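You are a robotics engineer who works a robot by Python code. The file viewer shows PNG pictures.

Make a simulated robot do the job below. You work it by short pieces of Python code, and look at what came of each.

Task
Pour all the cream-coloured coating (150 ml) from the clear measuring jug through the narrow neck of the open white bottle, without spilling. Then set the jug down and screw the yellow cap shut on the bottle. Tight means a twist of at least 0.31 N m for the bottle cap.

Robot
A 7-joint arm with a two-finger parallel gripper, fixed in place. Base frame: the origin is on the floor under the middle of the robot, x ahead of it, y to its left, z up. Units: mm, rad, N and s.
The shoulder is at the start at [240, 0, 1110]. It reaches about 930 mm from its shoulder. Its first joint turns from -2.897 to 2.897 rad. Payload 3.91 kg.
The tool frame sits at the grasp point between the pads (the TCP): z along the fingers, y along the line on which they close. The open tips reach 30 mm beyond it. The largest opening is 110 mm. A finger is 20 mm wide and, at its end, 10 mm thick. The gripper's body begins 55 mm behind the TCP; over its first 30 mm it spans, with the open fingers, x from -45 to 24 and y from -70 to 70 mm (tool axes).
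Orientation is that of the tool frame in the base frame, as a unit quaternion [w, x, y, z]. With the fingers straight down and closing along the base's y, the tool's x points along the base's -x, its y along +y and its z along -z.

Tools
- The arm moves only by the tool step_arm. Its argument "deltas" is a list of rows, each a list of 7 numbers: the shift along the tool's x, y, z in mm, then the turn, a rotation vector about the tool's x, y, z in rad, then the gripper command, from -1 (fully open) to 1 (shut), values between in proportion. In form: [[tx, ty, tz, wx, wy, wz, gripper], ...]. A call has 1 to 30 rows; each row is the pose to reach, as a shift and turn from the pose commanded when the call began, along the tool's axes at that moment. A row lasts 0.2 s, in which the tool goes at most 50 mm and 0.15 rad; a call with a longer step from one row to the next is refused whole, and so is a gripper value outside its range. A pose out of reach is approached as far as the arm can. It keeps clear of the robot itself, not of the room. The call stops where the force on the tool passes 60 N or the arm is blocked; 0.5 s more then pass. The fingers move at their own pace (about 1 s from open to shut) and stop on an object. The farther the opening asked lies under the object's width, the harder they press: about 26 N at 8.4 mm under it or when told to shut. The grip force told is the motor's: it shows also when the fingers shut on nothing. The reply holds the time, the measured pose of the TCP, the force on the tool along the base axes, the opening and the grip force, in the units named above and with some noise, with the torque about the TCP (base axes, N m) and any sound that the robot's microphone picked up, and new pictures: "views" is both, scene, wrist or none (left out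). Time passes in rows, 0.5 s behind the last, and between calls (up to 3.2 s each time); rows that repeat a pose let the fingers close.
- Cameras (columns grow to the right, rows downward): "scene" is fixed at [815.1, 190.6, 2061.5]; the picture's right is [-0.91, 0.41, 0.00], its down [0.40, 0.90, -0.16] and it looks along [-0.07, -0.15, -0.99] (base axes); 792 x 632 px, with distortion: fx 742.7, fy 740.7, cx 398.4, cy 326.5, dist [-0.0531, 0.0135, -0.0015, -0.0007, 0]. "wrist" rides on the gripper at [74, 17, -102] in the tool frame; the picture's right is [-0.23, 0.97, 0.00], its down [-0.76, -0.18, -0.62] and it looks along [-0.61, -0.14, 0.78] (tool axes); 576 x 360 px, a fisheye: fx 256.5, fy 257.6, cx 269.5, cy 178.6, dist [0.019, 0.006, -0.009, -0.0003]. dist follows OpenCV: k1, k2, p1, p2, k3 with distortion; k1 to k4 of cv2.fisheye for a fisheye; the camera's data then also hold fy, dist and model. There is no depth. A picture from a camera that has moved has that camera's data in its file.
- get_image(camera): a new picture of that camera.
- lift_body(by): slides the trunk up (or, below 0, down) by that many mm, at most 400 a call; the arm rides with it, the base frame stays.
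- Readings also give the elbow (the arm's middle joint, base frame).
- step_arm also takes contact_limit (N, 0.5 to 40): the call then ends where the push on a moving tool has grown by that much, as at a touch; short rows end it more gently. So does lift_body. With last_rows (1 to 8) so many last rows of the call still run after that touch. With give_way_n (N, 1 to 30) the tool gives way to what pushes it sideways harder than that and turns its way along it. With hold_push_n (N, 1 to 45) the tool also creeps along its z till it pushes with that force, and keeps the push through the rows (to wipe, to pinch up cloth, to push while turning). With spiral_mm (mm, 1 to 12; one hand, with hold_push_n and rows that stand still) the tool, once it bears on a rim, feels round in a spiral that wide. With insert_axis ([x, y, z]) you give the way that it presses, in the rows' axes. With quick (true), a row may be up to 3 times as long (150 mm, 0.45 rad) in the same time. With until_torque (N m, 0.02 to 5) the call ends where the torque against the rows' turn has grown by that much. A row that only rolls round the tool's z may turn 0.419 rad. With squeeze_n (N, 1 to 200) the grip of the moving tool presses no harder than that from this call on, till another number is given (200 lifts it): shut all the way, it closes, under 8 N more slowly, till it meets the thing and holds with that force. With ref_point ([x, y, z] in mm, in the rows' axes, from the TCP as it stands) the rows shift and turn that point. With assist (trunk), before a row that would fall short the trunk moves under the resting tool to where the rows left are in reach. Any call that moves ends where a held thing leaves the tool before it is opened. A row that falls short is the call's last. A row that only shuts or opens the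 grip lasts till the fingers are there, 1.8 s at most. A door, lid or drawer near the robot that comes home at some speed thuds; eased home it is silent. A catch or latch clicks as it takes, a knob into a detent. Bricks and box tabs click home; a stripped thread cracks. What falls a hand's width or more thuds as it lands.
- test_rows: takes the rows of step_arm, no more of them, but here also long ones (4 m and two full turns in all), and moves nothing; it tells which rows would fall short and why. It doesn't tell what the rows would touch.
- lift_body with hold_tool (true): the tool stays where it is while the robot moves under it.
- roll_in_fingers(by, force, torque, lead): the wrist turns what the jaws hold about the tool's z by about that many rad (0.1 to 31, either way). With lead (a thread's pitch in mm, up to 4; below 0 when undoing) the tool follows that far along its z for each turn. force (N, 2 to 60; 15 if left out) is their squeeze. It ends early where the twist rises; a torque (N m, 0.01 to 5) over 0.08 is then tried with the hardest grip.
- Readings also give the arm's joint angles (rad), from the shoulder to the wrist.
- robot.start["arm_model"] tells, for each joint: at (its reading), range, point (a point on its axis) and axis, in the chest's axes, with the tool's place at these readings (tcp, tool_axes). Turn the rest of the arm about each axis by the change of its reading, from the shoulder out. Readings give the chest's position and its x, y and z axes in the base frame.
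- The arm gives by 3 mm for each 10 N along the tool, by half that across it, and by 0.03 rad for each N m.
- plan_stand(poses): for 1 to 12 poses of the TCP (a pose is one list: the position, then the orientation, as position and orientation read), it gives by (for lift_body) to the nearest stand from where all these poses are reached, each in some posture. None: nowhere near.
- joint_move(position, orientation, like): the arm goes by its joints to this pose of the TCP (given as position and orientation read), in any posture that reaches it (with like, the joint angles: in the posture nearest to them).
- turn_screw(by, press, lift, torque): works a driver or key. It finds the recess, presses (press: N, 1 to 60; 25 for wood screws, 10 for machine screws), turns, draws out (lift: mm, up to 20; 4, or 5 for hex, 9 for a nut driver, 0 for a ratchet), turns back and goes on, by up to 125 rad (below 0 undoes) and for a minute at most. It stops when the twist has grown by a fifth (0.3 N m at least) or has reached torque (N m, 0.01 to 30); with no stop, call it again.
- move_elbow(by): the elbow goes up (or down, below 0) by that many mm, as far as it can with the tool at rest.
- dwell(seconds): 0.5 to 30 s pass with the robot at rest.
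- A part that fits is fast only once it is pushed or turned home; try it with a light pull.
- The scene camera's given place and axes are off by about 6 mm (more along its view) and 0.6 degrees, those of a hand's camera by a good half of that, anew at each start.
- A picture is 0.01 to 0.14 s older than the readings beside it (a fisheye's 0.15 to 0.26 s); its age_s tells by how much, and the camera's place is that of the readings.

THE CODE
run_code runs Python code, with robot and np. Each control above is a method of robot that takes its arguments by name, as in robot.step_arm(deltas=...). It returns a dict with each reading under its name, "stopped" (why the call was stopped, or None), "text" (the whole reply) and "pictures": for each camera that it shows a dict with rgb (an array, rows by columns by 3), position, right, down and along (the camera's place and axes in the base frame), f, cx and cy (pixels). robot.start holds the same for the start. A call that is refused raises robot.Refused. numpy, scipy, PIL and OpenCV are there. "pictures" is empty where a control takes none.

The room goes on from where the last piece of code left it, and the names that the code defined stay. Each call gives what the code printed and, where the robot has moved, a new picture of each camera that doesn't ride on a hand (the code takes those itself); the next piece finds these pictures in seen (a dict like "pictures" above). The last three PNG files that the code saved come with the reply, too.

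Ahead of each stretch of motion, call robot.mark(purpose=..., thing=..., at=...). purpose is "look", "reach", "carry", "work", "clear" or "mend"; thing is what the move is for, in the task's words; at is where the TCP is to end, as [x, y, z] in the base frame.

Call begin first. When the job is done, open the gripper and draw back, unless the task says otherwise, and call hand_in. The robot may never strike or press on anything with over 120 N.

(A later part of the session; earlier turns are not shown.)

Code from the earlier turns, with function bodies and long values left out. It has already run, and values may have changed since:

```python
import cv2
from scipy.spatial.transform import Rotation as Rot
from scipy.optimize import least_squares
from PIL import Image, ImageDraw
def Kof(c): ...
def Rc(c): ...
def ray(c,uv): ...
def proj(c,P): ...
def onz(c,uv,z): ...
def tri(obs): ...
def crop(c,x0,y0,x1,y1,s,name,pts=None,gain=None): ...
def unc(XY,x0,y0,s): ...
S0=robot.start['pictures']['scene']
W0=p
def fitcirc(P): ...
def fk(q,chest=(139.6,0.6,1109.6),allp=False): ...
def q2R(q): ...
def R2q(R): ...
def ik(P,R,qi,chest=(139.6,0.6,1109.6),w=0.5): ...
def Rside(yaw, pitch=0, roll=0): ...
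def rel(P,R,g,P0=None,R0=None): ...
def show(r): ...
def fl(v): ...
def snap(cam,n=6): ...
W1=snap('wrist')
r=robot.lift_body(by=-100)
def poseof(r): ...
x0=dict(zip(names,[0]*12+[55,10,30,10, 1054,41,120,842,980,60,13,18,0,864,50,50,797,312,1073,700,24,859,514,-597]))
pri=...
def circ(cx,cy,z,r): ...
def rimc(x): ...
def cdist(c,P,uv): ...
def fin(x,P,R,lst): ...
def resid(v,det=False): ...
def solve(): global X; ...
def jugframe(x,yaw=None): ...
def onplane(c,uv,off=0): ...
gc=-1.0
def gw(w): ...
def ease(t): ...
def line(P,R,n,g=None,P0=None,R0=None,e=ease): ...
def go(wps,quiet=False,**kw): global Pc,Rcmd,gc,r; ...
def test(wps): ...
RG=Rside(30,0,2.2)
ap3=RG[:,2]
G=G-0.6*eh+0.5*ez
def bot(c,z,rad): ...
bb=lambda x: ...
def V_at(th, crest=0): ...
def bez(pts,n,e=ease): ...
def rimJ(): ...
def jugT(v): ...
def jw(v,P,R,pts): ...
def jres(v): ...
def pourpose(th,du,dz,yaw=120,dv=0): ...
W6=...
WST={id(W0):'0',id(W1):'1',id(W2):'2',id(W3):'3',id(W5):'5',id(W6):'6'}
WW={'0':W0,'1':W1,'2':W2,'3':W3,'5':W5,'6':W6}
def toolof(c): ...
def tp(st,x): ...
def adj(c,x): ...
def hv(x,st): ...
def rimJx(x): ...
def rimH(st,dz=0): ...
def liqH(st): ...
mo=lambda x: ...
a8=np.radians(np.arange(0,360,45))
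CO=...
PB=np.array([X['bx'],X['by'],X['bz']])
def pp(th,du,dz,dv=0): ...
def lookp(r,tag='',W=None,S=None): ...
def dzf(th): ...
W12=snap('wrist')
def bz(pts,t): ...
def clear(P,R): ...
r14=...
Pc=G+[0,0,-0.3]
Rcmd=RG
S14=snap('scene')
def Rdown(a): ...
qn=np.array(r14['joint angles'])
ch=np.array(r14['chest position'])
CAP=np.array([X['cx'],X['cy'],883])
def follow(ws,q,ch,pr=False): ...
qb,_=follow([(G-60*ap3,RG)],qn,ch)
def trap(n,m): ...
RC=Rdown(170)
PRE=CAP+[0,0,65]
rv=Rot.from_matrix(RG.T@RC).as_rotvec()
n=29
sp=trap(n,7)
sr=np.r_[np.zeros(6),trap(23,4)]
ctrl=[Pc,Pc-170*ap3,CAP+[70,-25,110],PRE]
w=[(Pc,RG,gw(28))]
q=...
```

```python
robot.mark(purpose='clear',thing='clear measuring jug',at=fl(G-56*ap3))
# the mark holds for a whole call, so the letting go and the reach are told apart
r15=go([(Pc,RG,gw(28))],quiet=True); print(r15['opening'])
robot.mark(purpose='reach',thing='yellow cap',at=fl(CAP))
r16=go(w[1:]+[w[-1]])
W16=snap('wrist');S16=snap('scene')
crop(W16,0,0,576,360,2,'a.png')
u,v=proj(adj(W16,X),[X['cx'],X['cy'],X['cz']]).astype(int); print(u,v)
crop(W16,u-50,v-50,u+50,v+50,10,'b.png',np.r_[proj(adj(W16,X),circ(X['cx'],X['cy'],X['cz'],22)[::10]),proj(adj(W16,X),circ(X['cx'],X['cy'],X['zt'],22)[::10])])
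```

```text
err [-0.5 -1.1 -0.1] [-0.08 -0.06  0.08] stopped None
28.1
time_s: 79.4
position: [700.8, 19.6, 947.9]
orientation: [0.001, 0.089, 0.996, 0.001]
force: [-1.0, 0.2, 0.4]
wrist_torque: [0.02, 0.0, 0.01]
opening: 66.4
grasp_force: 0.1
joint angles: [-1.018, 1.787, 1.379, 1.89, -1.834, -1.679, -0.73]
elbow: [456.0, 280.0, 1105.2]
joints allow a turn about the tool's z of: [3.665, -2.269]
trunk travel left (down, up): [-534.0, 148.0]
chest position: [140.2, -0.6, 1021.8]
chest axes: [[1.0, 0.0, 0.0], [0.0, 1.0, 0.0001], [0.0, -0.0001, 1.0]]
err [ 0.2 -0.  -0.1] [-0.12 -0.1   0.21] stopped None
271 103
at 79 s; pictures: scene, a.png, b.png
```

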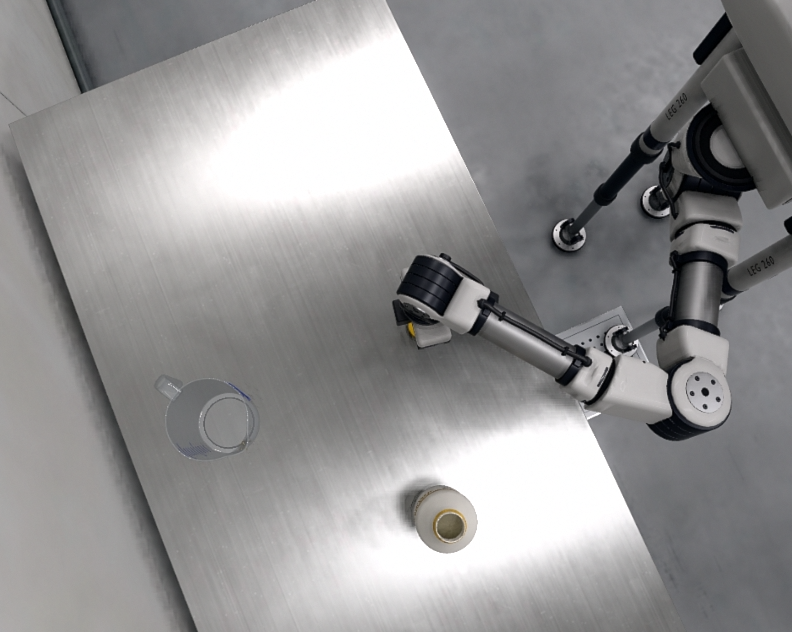

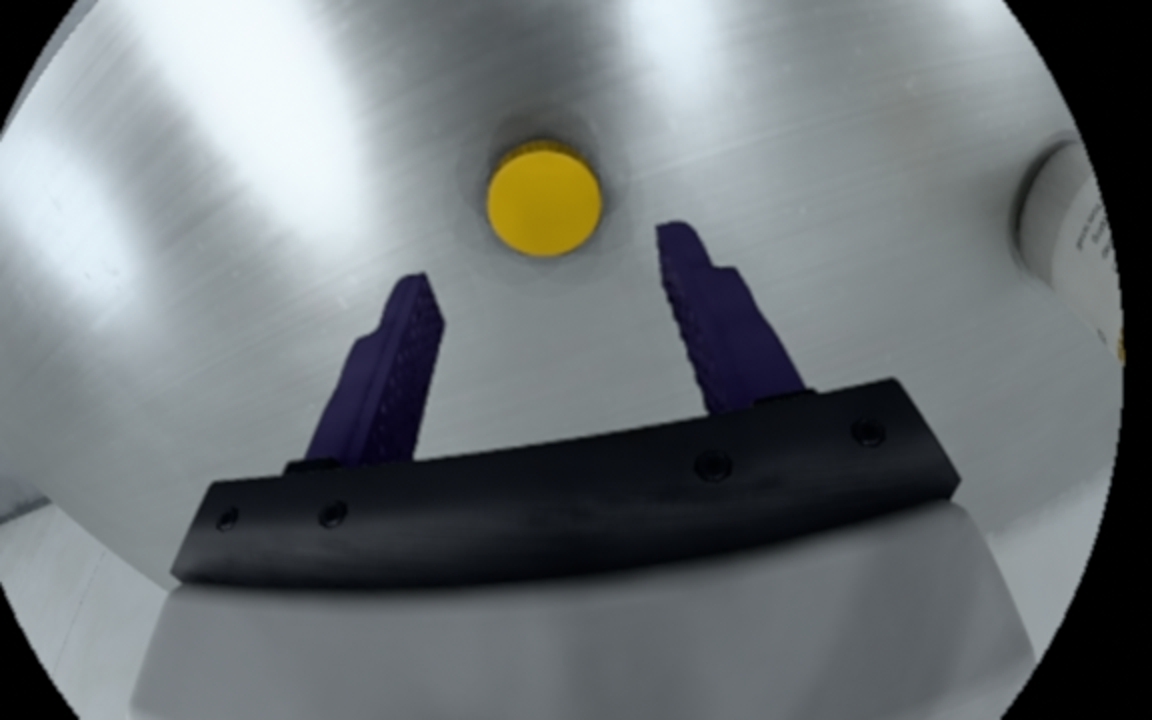

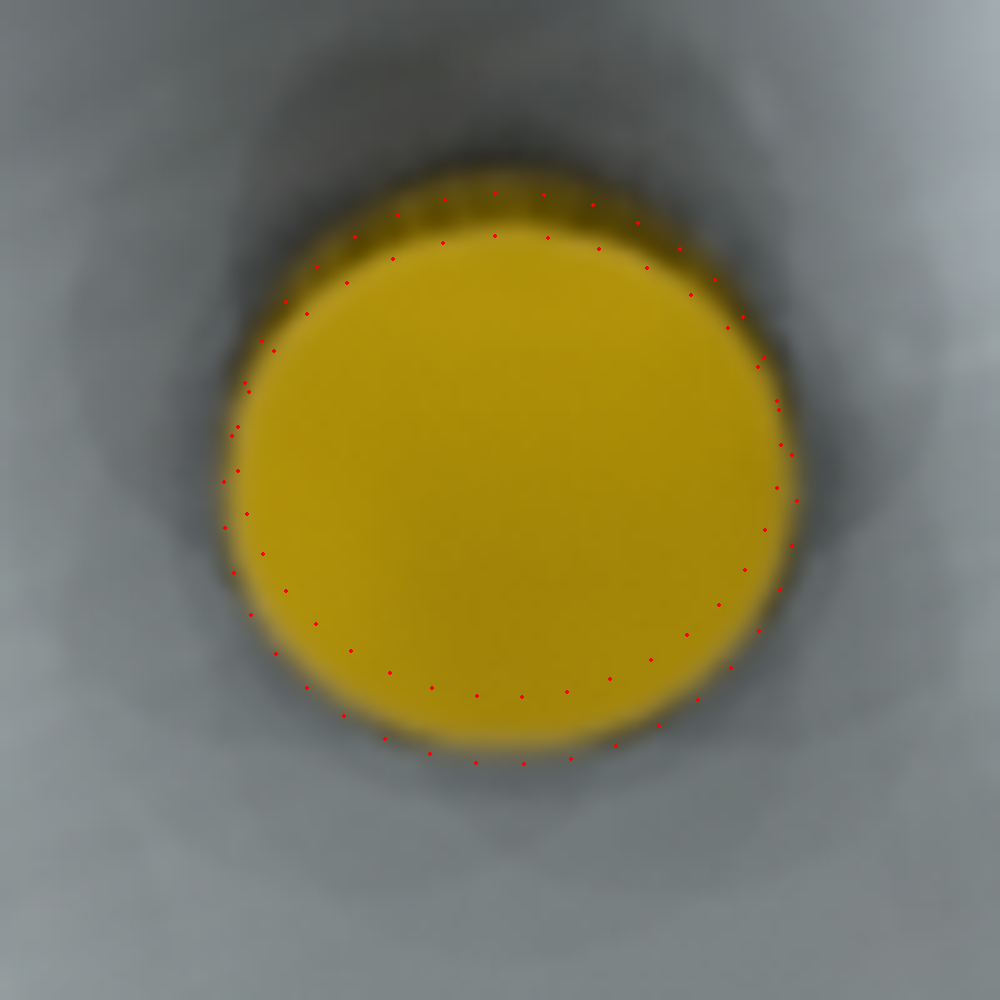

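```python
def yellow(c):
    a=c['rgb'].astype(float); return (a[...,0]+a[...,1])/2-a[...,2]
top=unc([(510,222),(400,245),(310,305),(250,390),(227,490),(245,590),(310,680),(400,735),(510,753),(620,735),(710,682),(775,590),(795,490),(770,380),(710,300),(620,243)],u-50,v-50,10)
botm=unc([(510,165),(440,175),(380,202),(580,176),(640,205)],u-50,v-50,10)
capS=unc(np.c_[361+166*np.cos(a8),364+163*np.sin(a8)],392,295,12)
W16a=adj(W16,X); S0f=adj(S0,X); W0f=adj(W0,X)
for zt in (850,852):
    def f(p): return np.r_[cdist(W16a,circ(*p[:4]),top)/.5,cdist(W16a,circ(p[0],p[1],zt,p[3]+.3),botm)/.5,cdist(S0f,circ(p[0]+p[4],p[1]+p[5],p[2],p[3]),capS)/.4,p[4:6]/1.5]
    s=least_squares(f,[700,20,866,22,0,0]); print(zt,s.x,s.fun.round(1))
P16,R16=toolof(W16); print(P16,Pc)
```

```text
850 [699.667  20.069 864.472  22.003   0.842  -0.481] [ 0.3 -0.1 -0.8 -1.  -0.7 -0.1  0.   0.1 -0.4  0.   0.2 -0.4 -0.8 -0.6 -0.5  0.   1.1  0.7 -0.2  0.5 -0.8  0.7  0.6  0.7  0.8  0.8  0.7  0.7  0.8  0.6 -0.3]
852 [699.099  20.299 865.968  21.858   1.527  -0.496] [ 0.2 -0.2 -0.9 -1.1 -0.8 -0.2 -0.   0.1 -0.4 -0.   0.1 -0.5 -0.9 -0.7 -0.6 -0.1  1.2  0.9 -0.1  0.6 -0.7  0.8  0.7  0.9  1.1  1.   0.9  0.8  0.9  1.  -0.3]
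[700.031  19.471 947.781] [700.553  19.6   948.   ]
at 79 s; pictures: none, as the robot has not moved
```

```python
CAP=np.array([699.7,20.3,883.0])
robot.mark(purpose='reach',thing='yellow cap',at=fl(CAP))
w=line(CAP,RC,7)+[(CAP,RC,gc),(CAP,RC,1.0),(CAP,RC,1.0),(CAP,RC,1.0)]
r17=go(w)
W17=snap('wrist')
crop(W17,200,70,350,200,8,'b.png',proj(adj(W17,X),circ(699.5,20.2,865,22)[::10]))
```

```text
time_s: 82.2
position: [699.9, 19.9, 882.2]
orientation: [0.001, 0.085, 0.996, 0.001]
force: [0.2, 0.2, 0.6]
mean force: [-0.18, -0.19, 0.12]
wrist_torque: [0.02, 0.0, 0.0]
opening: 42.2
grasp_force: 25.6
joint angles: [-1.025, 1.723, 1.494, 1.939, -1.738, -1.587, -0.75]
elbow: [451.1, 284.5, 1072.6]
joints allow a turn about the tool's z of: [3.665, -2.269]
trunk travel left (down, up): [-534.0, 148.0]
chest position: [139.6, 0.7, 1018.0]
chest axes: [[1.0, 0.0, 0.0], [0.0, 1.0, 0.0], [0.0, 0.0, 1.0]]
err [ 0.2 -0.4 -0.8] [-0.12 -0.1  -0.24] stopped None
at 82 s; pictures: scene, b.png
```

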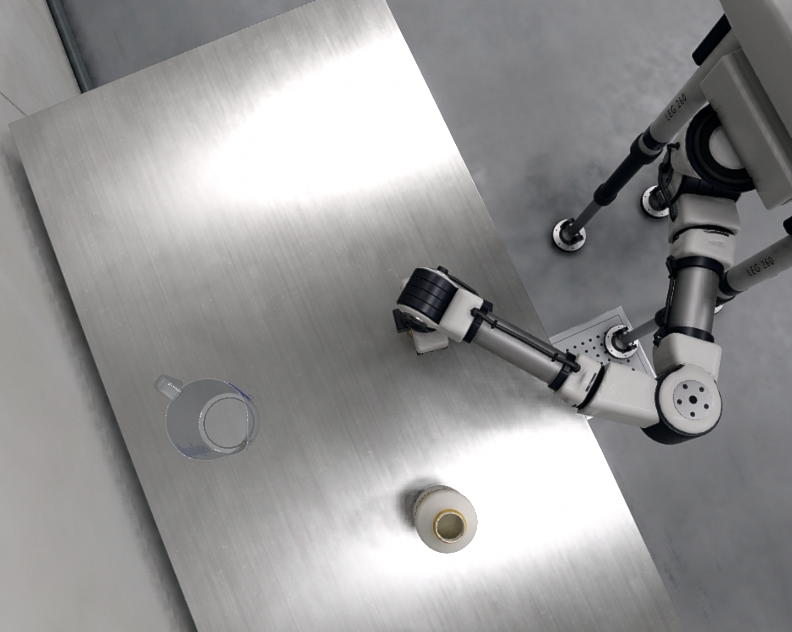

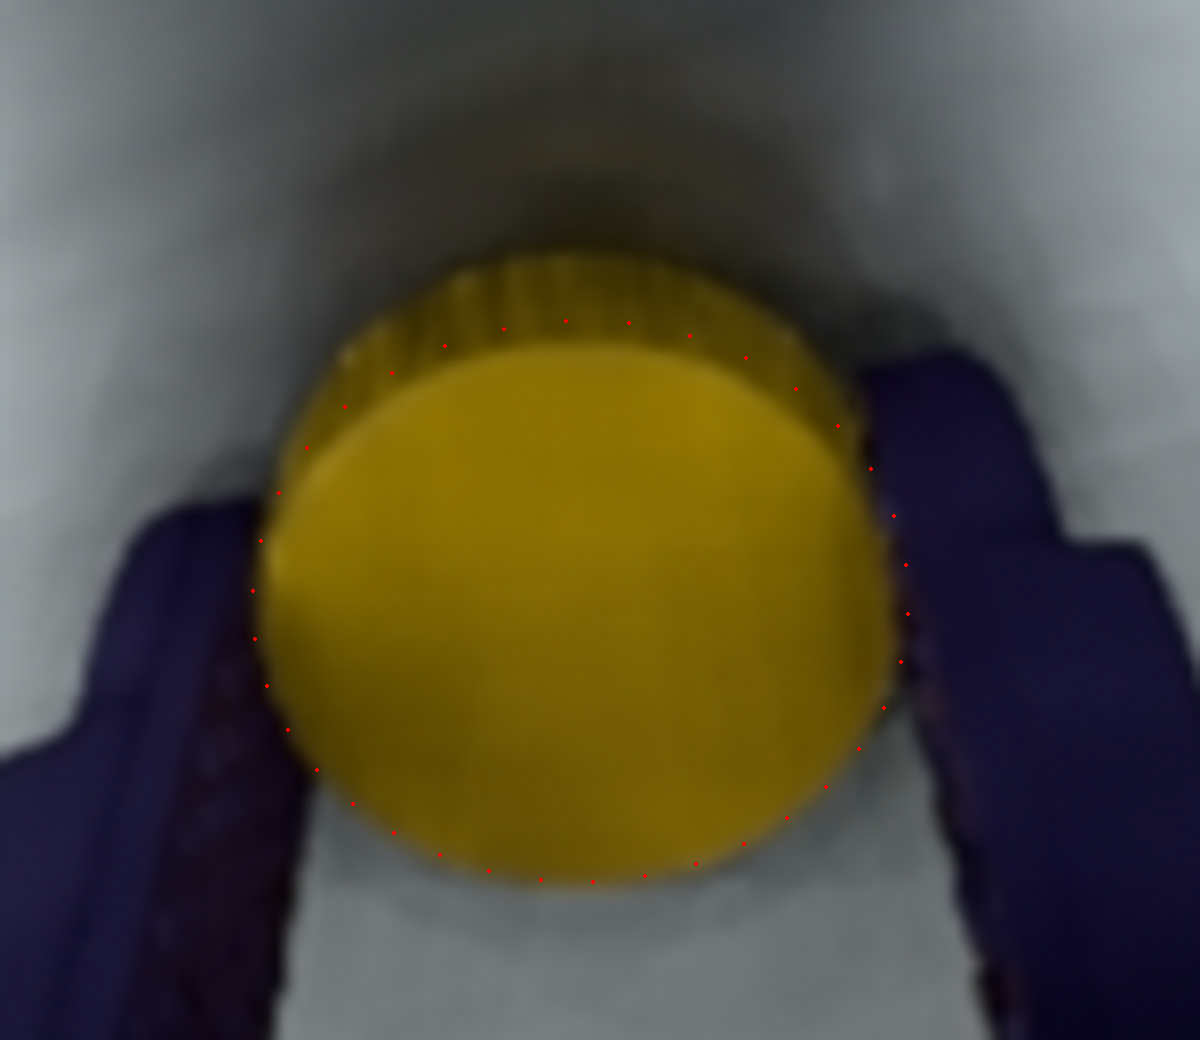

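```python
top2=unc([(575,343),(470,360),(380,412),(305,490),(265,580),(275,690),(340,780),(440,858),(580,888),(720,858),(820,790),(885,680),(890,570),(850,478),(770,400),(680,356)],200,70,8)
bot2=unc([(575,250),(465,272),(380,322),(320,390),(690,268),(790,330),(845,395)],200,70,8)
W17a=adj(W17,X); P17,R17=toolof(W17)
def f(p):
    x,y,zt_,rt,zb,rb,sx,sy,dx,dy,dz=p
    return np.r_[cdist(W16a,circ(x+dx,y+dy,zt_+dz,rt),top)/.5,cdist(W16a,circ(x+dx,y+dy,zb+dz,rb),botm)/.5,
      cdist(W17a,circ(x,y,zt_,rt),top2)/.5,cdist(W17a,circ(x,y,zb,rb),bot2)/.5,cdist(S0f,circ(x+sx,y+sy,zt_,rt),capS)/.6,sx/1.5,sy/1.5,dx/.8,dy/.8,dz/.8,(rb-22)/.5,(zb-851.5)/1.5]
s=least_squares(f,[700,20,866,21.5,851,22,0,0,0,0,0]); print(s.x,np.sqrt(np.diag(np.linalg.inv(s.jac.T@s.jac))),s.fun.round(1))
print('cap top in tool',R17.T@(s.x[:3]-P17),'bottom',R17.T@(np.r_[s.x[:2],s.x[4]]-P17),P17)
RB=Rdown(170+163)
PBt=PB+[0,0,31+22]
ch2=np.array(r17['chest position'])+[0,0,130]
q,e=follow([x[:2] for x in line(PBt,RB,6,P0=CAP+[0,0,130],R0=RC)],np.array(r17['joint angles']),ch2,True)
```

```text
[701.542  19.382 863.094  21.739 848.698  22.274  -1.025  -0.003  -1.791   0.655   1.041] [0.531 0.226 0.93  0.163 1.158 0.301 0.729 0.481 0.245 0.175 0.632] [ 1.   0.6 -0.  -0.2  0.1  0.7  0.8  0.9  0.4  0.8  1.   0.4  0.   0.1  0.3  0.7  1.2  0.9 -0.   0.7 -0.6  0.4  0.5 -1.1 -1.1  0.3 -0.  -2.3 -0.1  0.5 -0.
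 -0.5 -1.  -1.  -1.1 -0.6  0.4  0.5  0.1 -0.6 -0.9  0.5 -0.5 -0.3  0.9  0.7  0.7  0.7  0.7  0.7  0.8  0.9 -0.7 -0.  -2.2  0.8  1.3  0.5 -1.9]
cap top in tool [-0.179  0.104 17.412] bottom [-0.131  0.078 31.808] [701.284  19.289 880.506]
[ 706.   39. 1021.] [-1.05   1.74   1.488  1.906 -1.758 -1.592 -0.881] 0.0 [ 446.  291. 1212.]
[ 724.   92. 1042.] [-1.108  1.79   1.488  1.801 -1.803 -1.599 -1.243] 0.0 [ 428.  299. 1229.]
[ 748.  163. 1072.] [-1.146  1.859  1.515  1.615 -1.862 -1.611 -1.732] 0.0 [ 414.  300. 1252.]
[ 771.  234. 1101.] [-1.129  1.918  1.571  1.371 -1.912 -1.638 -2.212] 0.0 [ 416.  292. 1270.]
[ 789.  286. 1123.] [-1.073  1.945  1.628  1.136 -1.935 -1.676 -2.551] 0.0 [ 431.  279. 1278.]
[ 795.  305. 1131.] [-1.04   1.95   1.653  1.032 -1.939 -1.695 -2.669] 0.0 [ 440.  272. 1279.]
at 82 s; pictures: none, as the robot has not moved
```

```python
robot.mark(purpose='carry',thing='yellow cap onto the neck of the white bottle',at=fl(PB+[0,0,25]))
r18=robot.lift_body(by=130); print(r18['text'])
Pc=CAP+[0,0,130]; print(np.array(r18['position'])-Pc)
RB=Rdown(170+170); PBt=PB+[0,0,32+18]
n=24; sp=trap(n,7); sr=trap(n,3)
ctrl=[Pc,Pc+[15,45,110],PBt+[-20,-60,65],PBt]
w=[(bz(ctrl,sp[k]),Rdown(170+170*sr[k]),1.0) for k in range(n)]
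w+=[w[-1]]*2
print([(round(np.hypot(*(x[0]-PB)[:2])),round(x[0][2]-32-PB[2])) for x in w])
t=robot.test_rows(deltas=[rel(*a) for a in w]); print(t['text'])
if 'every row' in t['text'] and np.linalg.norm(np.array(r18['position'])-Pc)<4:
    r19=go(w)
    W19=snap('wrist',10);S19=snap('scene')
    crop(W19,0,0,576,360,2,'a.png')
    W19a=adj(W19,X)
    crop(W19,200,50,350,200,7,'b.png',np.r_[proj(W19a,circ(*PB,19.5)[::10]),proj(W19a,circ(PB[0],PB[1],PB[2]-15,22)[::10])])
```

```text
time_s: 84.3
position: [700.5, 19.1, 1011.5]
orientation: [0.0, 0.086, 0.996, 0.001]
force: [0.4, -0.6, 0.3]
wrist_torque: [0.01, 0.02, -0.04]
opening: 42.2
grasp_force: 26.2
joint angles: [-1.023, 1.714, 1.497, 1.941, -1.73, -1.587, -0.752]
elbow: [453.5, 285.8, 1203.4]
trunk travel left (down, up): [-664.0, 18.0]
chest position: [140.0, -1.0, 1151.4]
chest axes: [[1.0, 0.0, -0.0003], [0.0, 1.0, 0.0], [0.0003, 0.0, 1.0]]
[ 0.8 -1.2 -1.5]
[(300, -96), (298, -91), (295, -85), (289, -75), (281, -64), (270, -50), (256, -35), (238, -20), (219, -6), (199, 6), (178, 17), (156, 26), (135, 33), (113, 39), (92, 42), (72, 43), (53, 42), (36, 39), (24, 34), (14, 29), (8, 25), (3, 21), (1, 19), (0, 18), (0, 18), (0, 18)]
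every row is in reach
time_s: 89.6
position: [796.0, 304.4, 1127.6]
orientation: [0.001, 0.985, -0.174, 0.001]
force: [0.0, 0.5, 0.4]
mean force: [0.17, 0.13, 0.34]
wrist_torque: [0.01, -0.01, -0.02]
opening: 42.2
grasp_force: 26.2
joint angles: [-1.042, 1.96, 1.684, 1.04, -1.965, -1.672, -2.787]
elbow: [439.8, 273.4, 1280.4]
joints allow a turn about the tool's z of: [5.76, -0.175]
trunk travel left (down, up): [-664.0, 18.0]
chest position: [138.6, 0.7, 1148.7]
chest axes: [[1.0, 0.0, 0.0], [0.0, 1.0, 0.0], [0.0, 0.0, 1.0]]
err [ 0.7 -1.  -0.3] [-0.09  0.13  0.04] stopped None
at 90 s; pictures: scene, a.png, b.png
```

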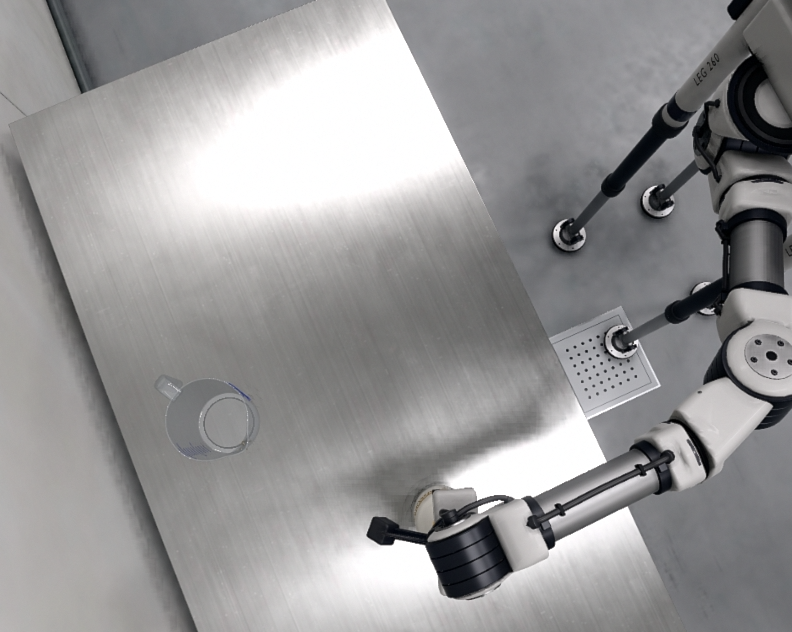

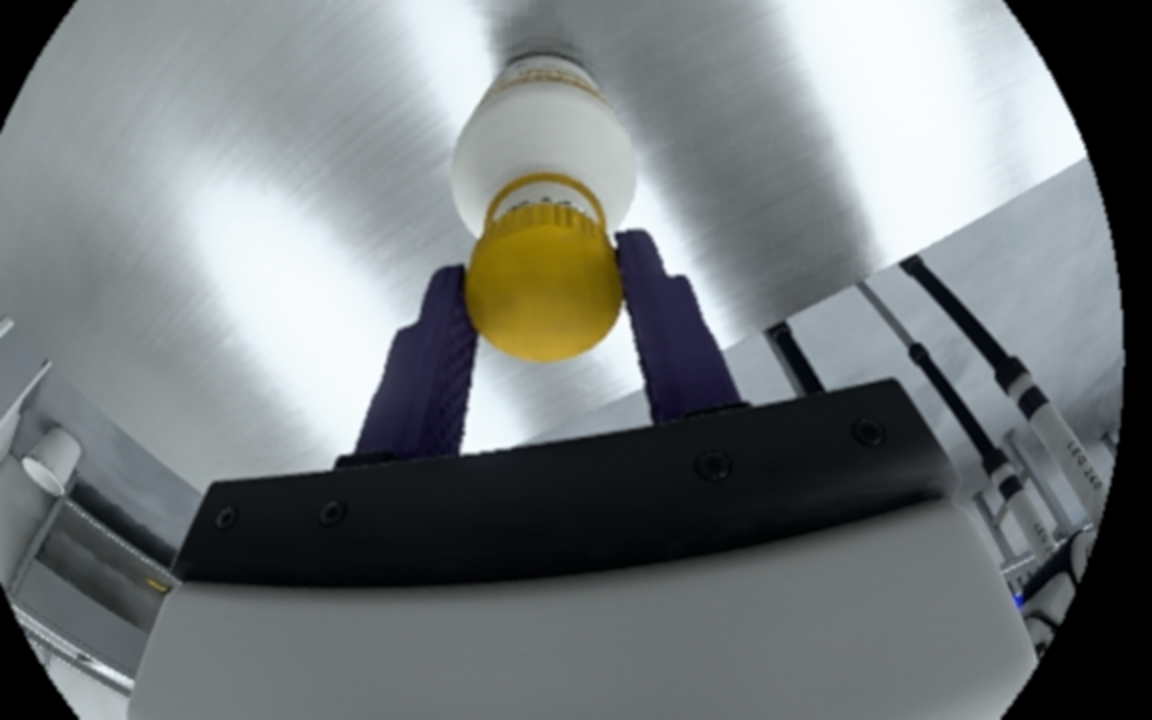

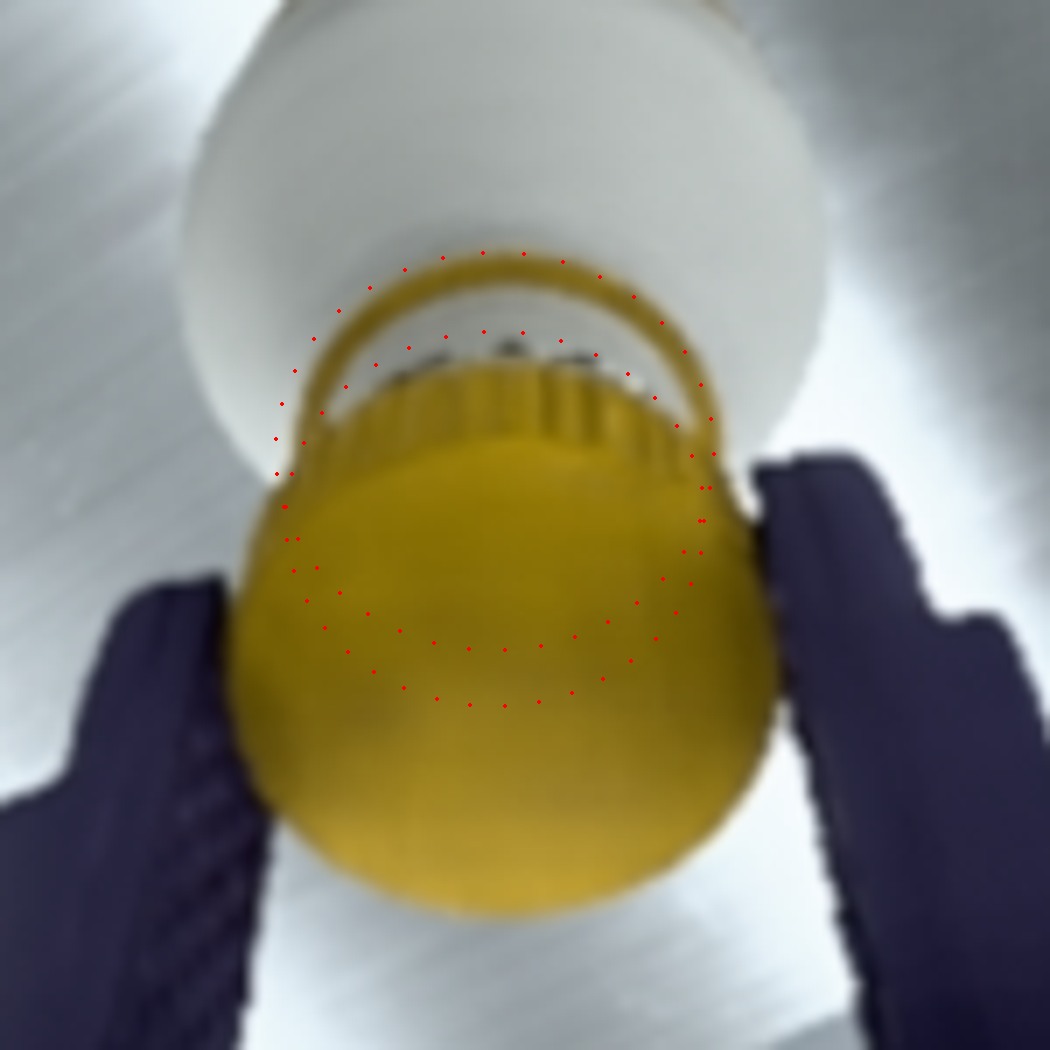

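```python
crop(W19,215,15,335,125,10,'a.png',gain=(20,220))
x0.update(X)
for st,Wc in (('7',W12),('9',W19)):
    WST[id(Wc)]=st; WW[st]=Wc
    for i in range(6): x0[f'n{st}{i}']=0; pri[f'n{st}{i}']=(0,.8 if i<3 else .15)
for k in pri:
    if k[0]=='n': pri[k]=(0,.8 if int(k[2])<3 else .15)
x0.update(Rg=22,zg=1062); names=list(x0.keys())
rg=lambda x:circ(x['bx'],x['by'],x['zg'],x['Rg'])
CO+=[('gW6',W6,rg,unc([(0,775),(80,822),(160,832),(260,800),(350,725),(410,630)],0,130,11),.8),
 ('gW12',W12,rg,unc([(0,193),(90,172),(160,188)],0,100,12),.8),
 ('gS',S0,rg,unc([(520,390),(430,428),(383,520),(590,410)],385,460,8),.6),
 ('mW12',W12,mo,unc([(235,248),(150,280),(75,350),(25,450),(5,560),(20,730),(80,835),(165,867),(250,845),(400,560),(402,450),(365,340),(300,270)],0,100,12),.7),
 ('gW19',W19,rg,unc([(510,252),(430,268),(365,308),(315,370),(297,440),(590,268),(660,315),(705,380),(720,440)],200,50,7),.6)]
s=least_squares(resid,[x0[k] for k in names],loss='soft_l1',f_scale=2.0)
X2=dict(zip(names,s.x)); print({k:round(float(X2[k]),2) for k in names if k[0] not in 'nhk'})
d=resid(s.x,True); print({k:d[k].round(1) for k in ('gW6','gW12','gS','mW12','gW19','mW6','mS0','finW')})
def axis_in_tool(v):
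    x=dict(zip(names,v)); P,R=tp('9',x); return R.T@(np.array([x['bx'],x['by'],x['bz']])-P)
a0=axis_in_tool(s.x); J=np.array([(axis_in_tool(s.x+1e-4*np.eye(len(names))[i])-a0)/1e-4 for i in range(len(names))]).T
print('mouth in tool',a0,np.sqrt(np.diag(J@np.linalg.inv(s.jac.T@s.jac)@J.T)),tp('9',X2)[0],Pc)
```

```text
{'wtx': -1.09, 'wty': 1.65, 'wtz': 1.19, 'wrx': -0.1, 'wry': 0.08, 'wrz': -0.3, 'stx': -2.94, 'sty': 0.11, 'stz': 6.71, 'srx': 0.28, 'sry': 0.03, 'srz': -0.34, 'fg': 55.96, 'fw': 9.59, 'fz': 29.6, 'ft': 8.71, 'jx': 1049.05, 'jy': 38.82, 'jyaw': 119.09, 'zt': 851.84, 'zr': 995.13, 'Rr': 58.92, 'sa': 12.48, 'sw': 16.29, 'sd': 0.18, 'zl': 874.82, 'Rl': 49.77, 'Rb': 50.77, 'bx': 794.36, 'by': 305.1, 'bz': 1078.35, 'cx': 699.88, 'cy': 19.22, 'cz': 864.79, 'tx': 514.0, 'ty': -597.0, 'Rbb': 42.35, 'Rm': 18.43, 'Rg': 21.71, 'zg': 1061.82}
{'gW6': array([-0.1,  0.3,  0.3, -0.7, -1.5, -0.2]), 'gW12': array([1. , 0.6, 0.6]), 'gS': array([ 0.7, -0.2,  0.5,  0.9]), 'mW12': array([ 0.3, -0.3,  0. , -0. , -0.4,  0. ,  0.9,  0.5,  0.5,  0. ,  0.4, -0. , -0.2]), 'gW19': array([ 0.7,  0.1, -0.5, -0.4, -0.6,  0.4, -0.4, -0.6, -0.3]), 'mW6': array([-0.5, -0. ,  0.1, -0.2, -0.3, -0.5, -0.3,  0.1,  0. ,  0.4,  0.5, -0.3, -0.8]), 'mS0': array([-0.1, -0.2, -0.1,  0.4,  0.5, -0. , -0.4, -0.3]), 'finW': array([-0.3,  0. ,  0.1,  0.6,  0.6, -0.3,  0.3, -0.1])}
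mouth in tool [-1.887 -0.053 48.778] [0.537 0.303 1.139] [ 796.109  304.503 1127.129] [ 795.303  305.421 1127.944]
at 90 s; pictures: a.png
```

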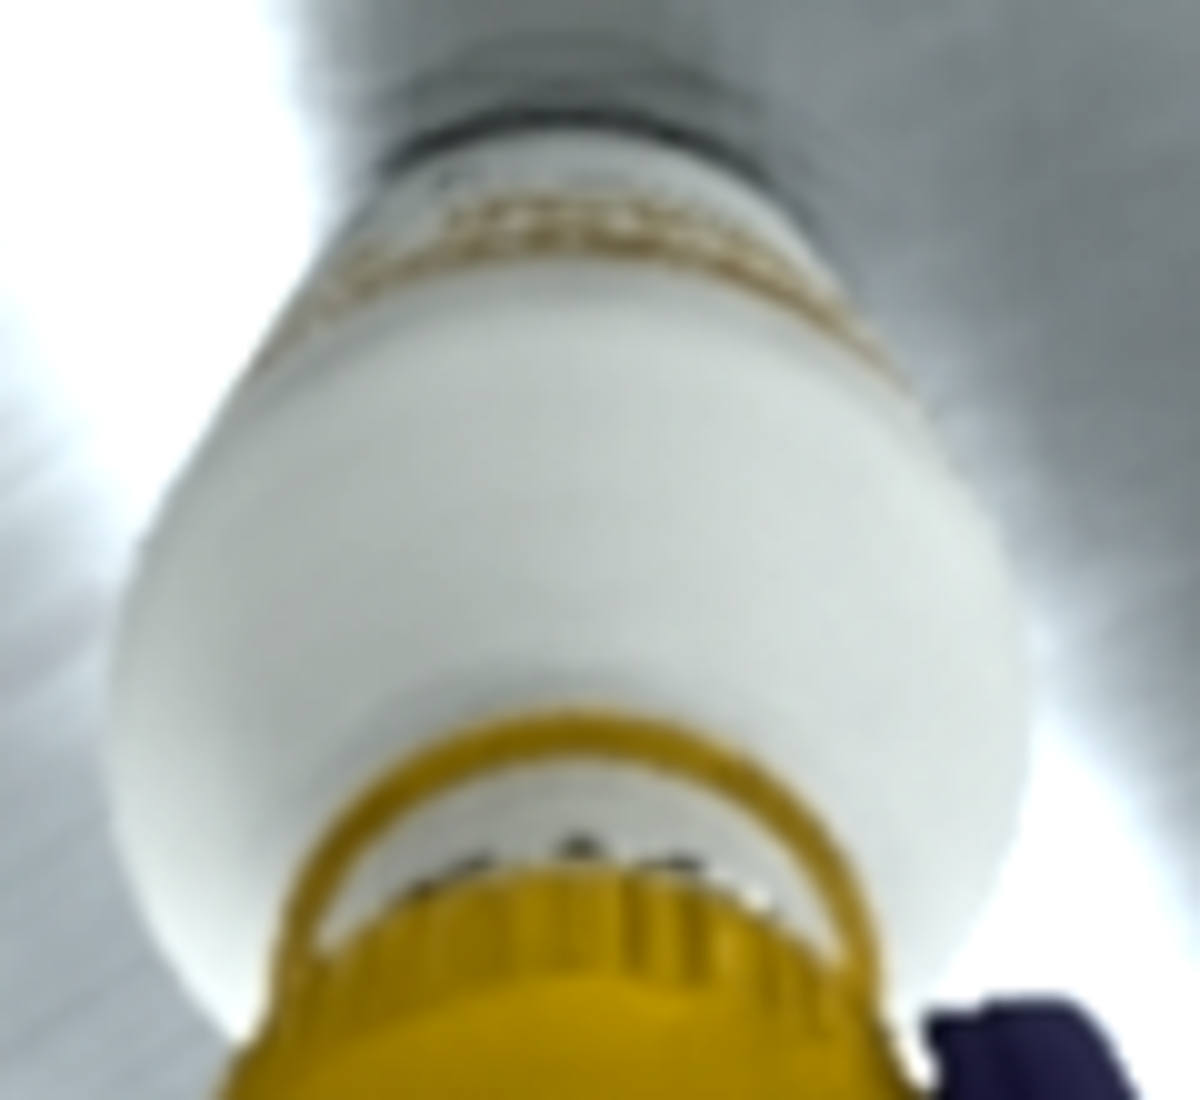

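```python
X=X2
Pa=Pc+Rcmd@[-1.6,-0.1,0]; print(Pa)
w=[(Pc+(Pa-Pc)*min(1,d/9)-[0,0,d],RB,1.0) for d in (3,7,11,14,16,18,20,22,24,26,28,30,31)]
r20=go(w,contact_limit=4)
W20=snap('wrist')
crop(W20,200,30,350,200,6,'a.png',gain=(10,220))
```

```text
[ 793.834  306.062 1127.944]
time_s: 92.5
position: [794.9, 305.3, 1100.7]
orientation: [0.001, 0.985, -0.175, 0.001]
force: [0.2, 0.4, 0.6]
wrist_torque: [-0.02, 0.02, 0.01]
opening: 42.2
grasp_force: 25.6
joint angles: [-1.066, 1.923, 1.686, 1.094, -1.939, -1.634, -2.808]
elbow: [437.1, 281.9, 1271.8]
joints allow a turn about the tool's z of: [5.76, -0.175]
trunk travel left (down, up): [-664.0, 18.0]
chest position: [138.6, 0.7, 1148.7]
chest axes: [[1.0, 0.0, 0.0], [0.0, 1.0, 0.0], [0.0, 0.0, 1.0]]
stopped in row 12: the force on the tool changed by as much as was asked; the commanded pose now lies on the row's line, as far along as the tool got
err [ 1.1 -0.8  3.8] [-0.09  0.13  0.15] stopped stopped in row 12: the force on the tool changed by as much as was asked; the commanded pose now lies on the row's line, as far along as the tool got
at 93 s; pictures: scene, a.png
```

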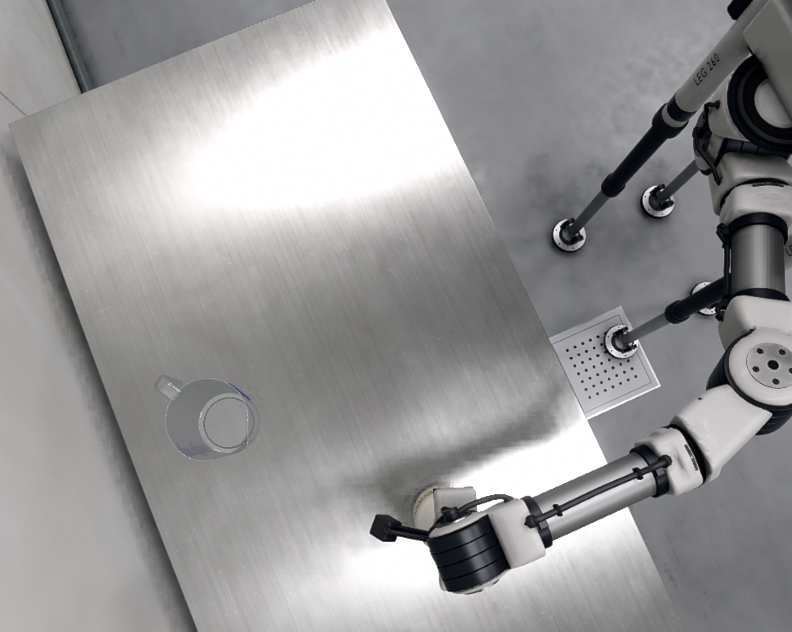

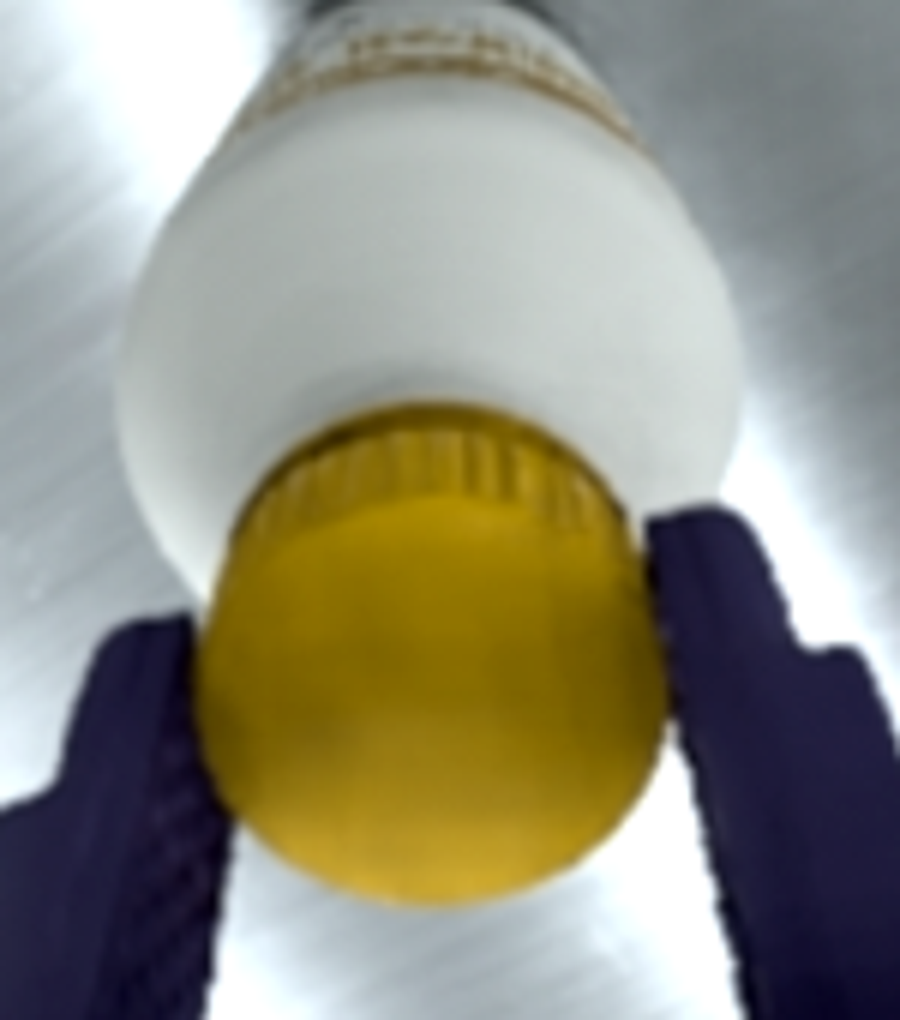

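```python
def turn(angs,push,tq,**kw):
    global r
    rows=[[0,0,0,0,0,float(a),1.0] for a in angs]
    r=robot.step_arm(deltas=rows,hold_push_n=push,until_torque=tq,**kw); print(r['text'])
    R=q2R(r['orientation']); print('azimuth',np.degrees(np.arctan2(R[1,0],R[0,0])).round(1),'tilt',np.degrees(np.arccos(-R[2,2])).round(2))
    return r
def label(c,x=None,z0=860,z1=1010):
    ca=adj(c,X); P,R=toolof(c); az=np.radians(np.arange(-180,180,.5)); zs=np.arange(z1,z0,-.75)
    A,Z=np.meshgrid(az,zs); Q=np.stack([X['bx']+43*np.cos(A),X['by']+43*np.sin(A),Z],-1).reshape(-1,3)
    uv=proj(ca,Q).reshape(*A.shape,2).astype(np.float32)
    im=cv2.remap(c['rgb'],uv[...,0],uv[...,1],cv2.INTER_CUBIC)
    vis=((ca['position'][0]-X['bx'])*np.cos(A)+(ca['position'][1]-X['by'])*np.sin(A))>43
    im[~vis]=0; return im
robot.mark(purpose='work',thing='screw the yellow cap shut on the bottle',at=[794.5,305.3,1097.0])
angs=np.r_[0,0,np.cumsum([.07,.15,.22]+[.25]*12+[.15,.07])]
r21=turn(angs,14,0.15)
W21=snap('wrist'); S21=snap('scene')
crop(W21,200,10,350,200,6,'a.png',gain=(10,220))
Image.fromarray(np.vstack([label(c) for c in (W0,W1,W6,W20,W21)])).resize((1440,1000)).save('b.png')
```

```text
time_s: 96.7
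position: [790.5, 306.1, 1098.1]
orientation: [0.004, 0.418, 0.908, 0.003]
force: [1.9, -1.1, 12.6]
wrist_torque: [0.18, 0.02, 0.02]
opening: 42.2
grasp_force: 25.9
joint angles: [-1.061, 1.712, 1.347, 1.107, -1.599, -1.824, 0.798]
elbow: [444.3, 292.3, 1204.8]
joints allow a turn about the tool's z of: [2.094, -3.84]
trunk travel left (down, up): [-664.0, 18.0]
chest position: [138.9, -0.4, 1149.3]
chest axes: [[1.0, -0.0001, 0.001], [0.0001, 1.0, 0.0005], [-0.001, -0.0005, 1.0]]
azimuth 130.6 tilt 0.57
at 97 s; pictures: scene, a.png, b.png
```

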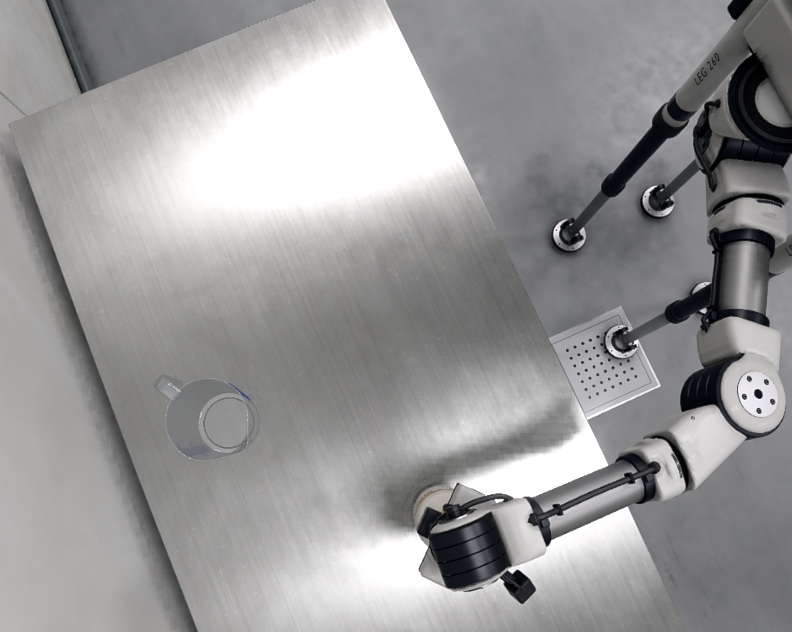

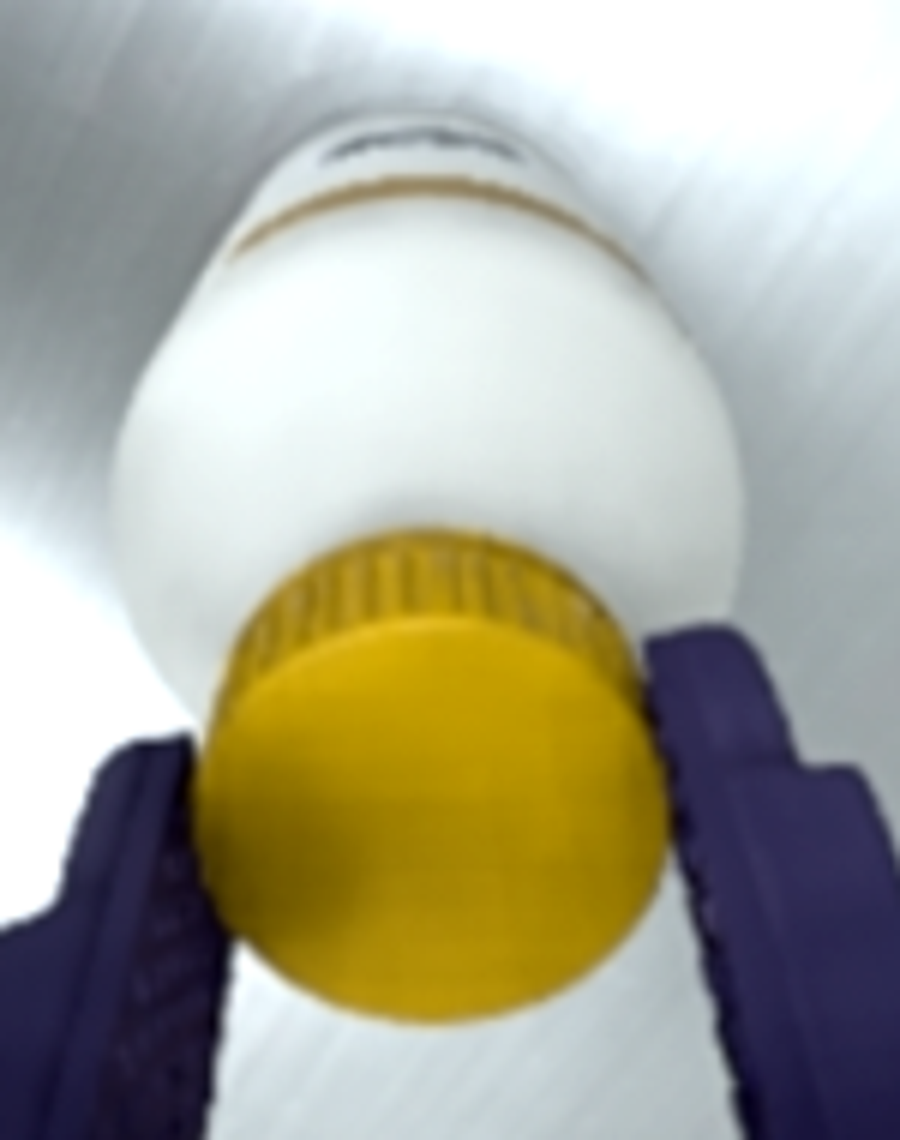

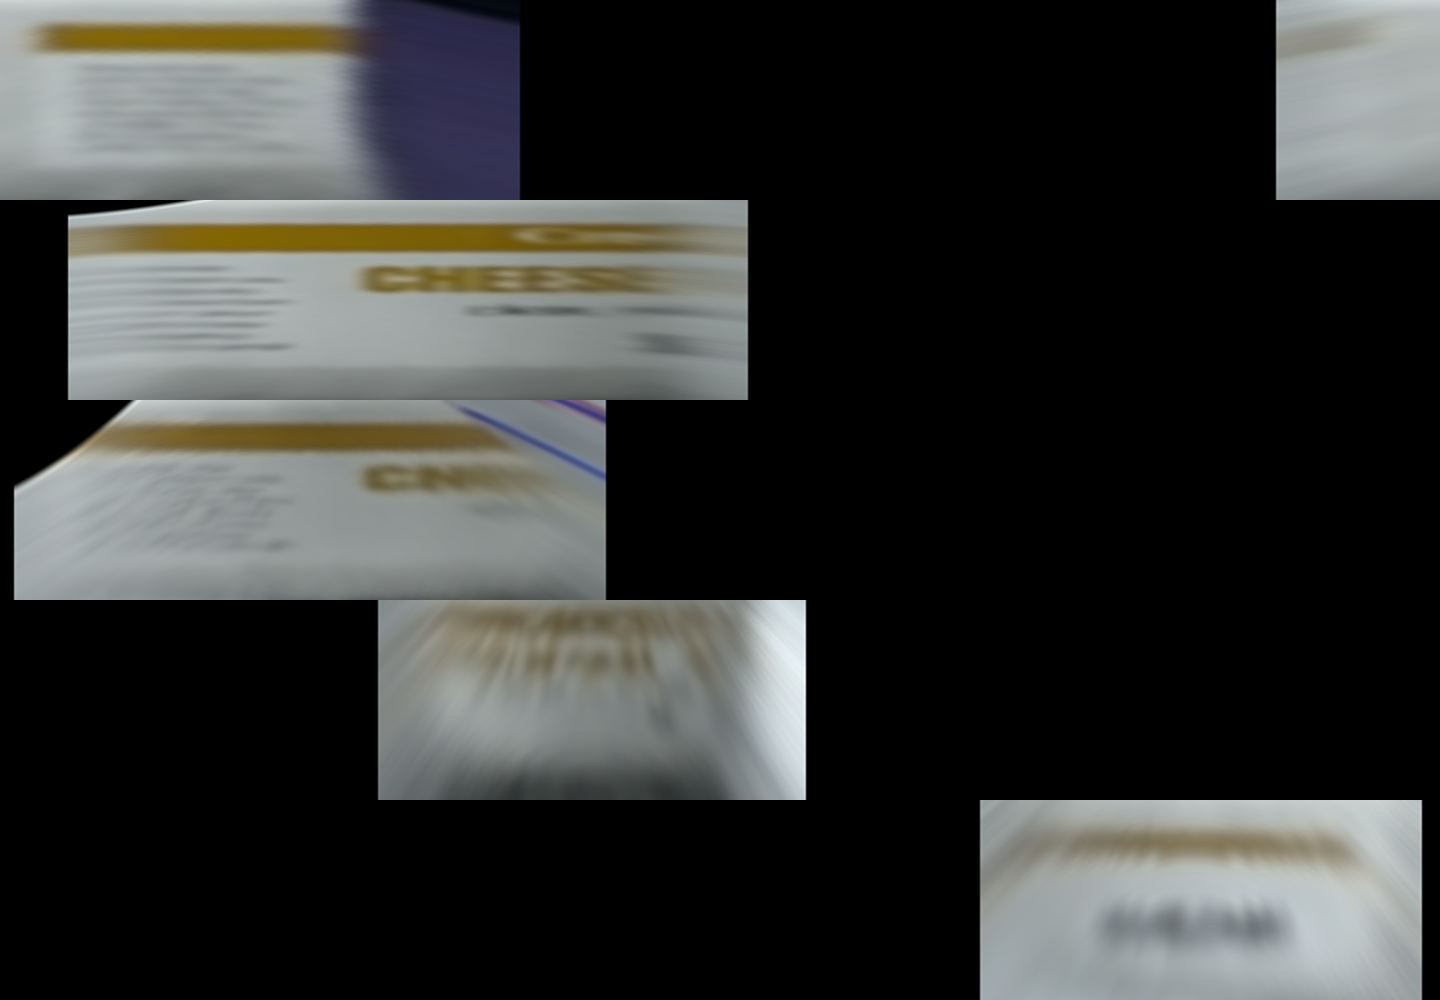

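```python
W21a=adj(W21,X); S21a=adj(S21,X)
print(toolof(W21)[0])
crop(W21,205,15,335,125,9,'a.png',np.r_[proj(W21a,circ(X['bx'],X['by'],X['zt']+1,42.4)[::8]),proj(W21a,circ(X['bx'],X['by'],X['zg'],21.7)[::10])],gain=(120,255))
a=Image.fromarray(S14['rgb'][470:540,395:475]).resize((800,700),Image.BICUBIC);b=Image.fromarray(S21['rgb'][470:540,395:475]).resize((800,700),Image.BICUBIC)
im=Image.new('RGB',(1600,700));im.paste(a,(0,0));im.paste(b,(800,0));im.save('b.png')
W20a=adj(W20,X)
crop(W20,205,15,335,125,9,'c.png',np.r_[proj(W20a,circ(X['bx'],X['by'],X['zt']+1,42.4)[::8]),proj(W20a,circ(X['bx'],X['by'],X['zg'],21.7)[::10])])
```

```text
[ 793.518  305.28  1098.021]
at 97 s; pictures: a.png, b.png, c.png
```

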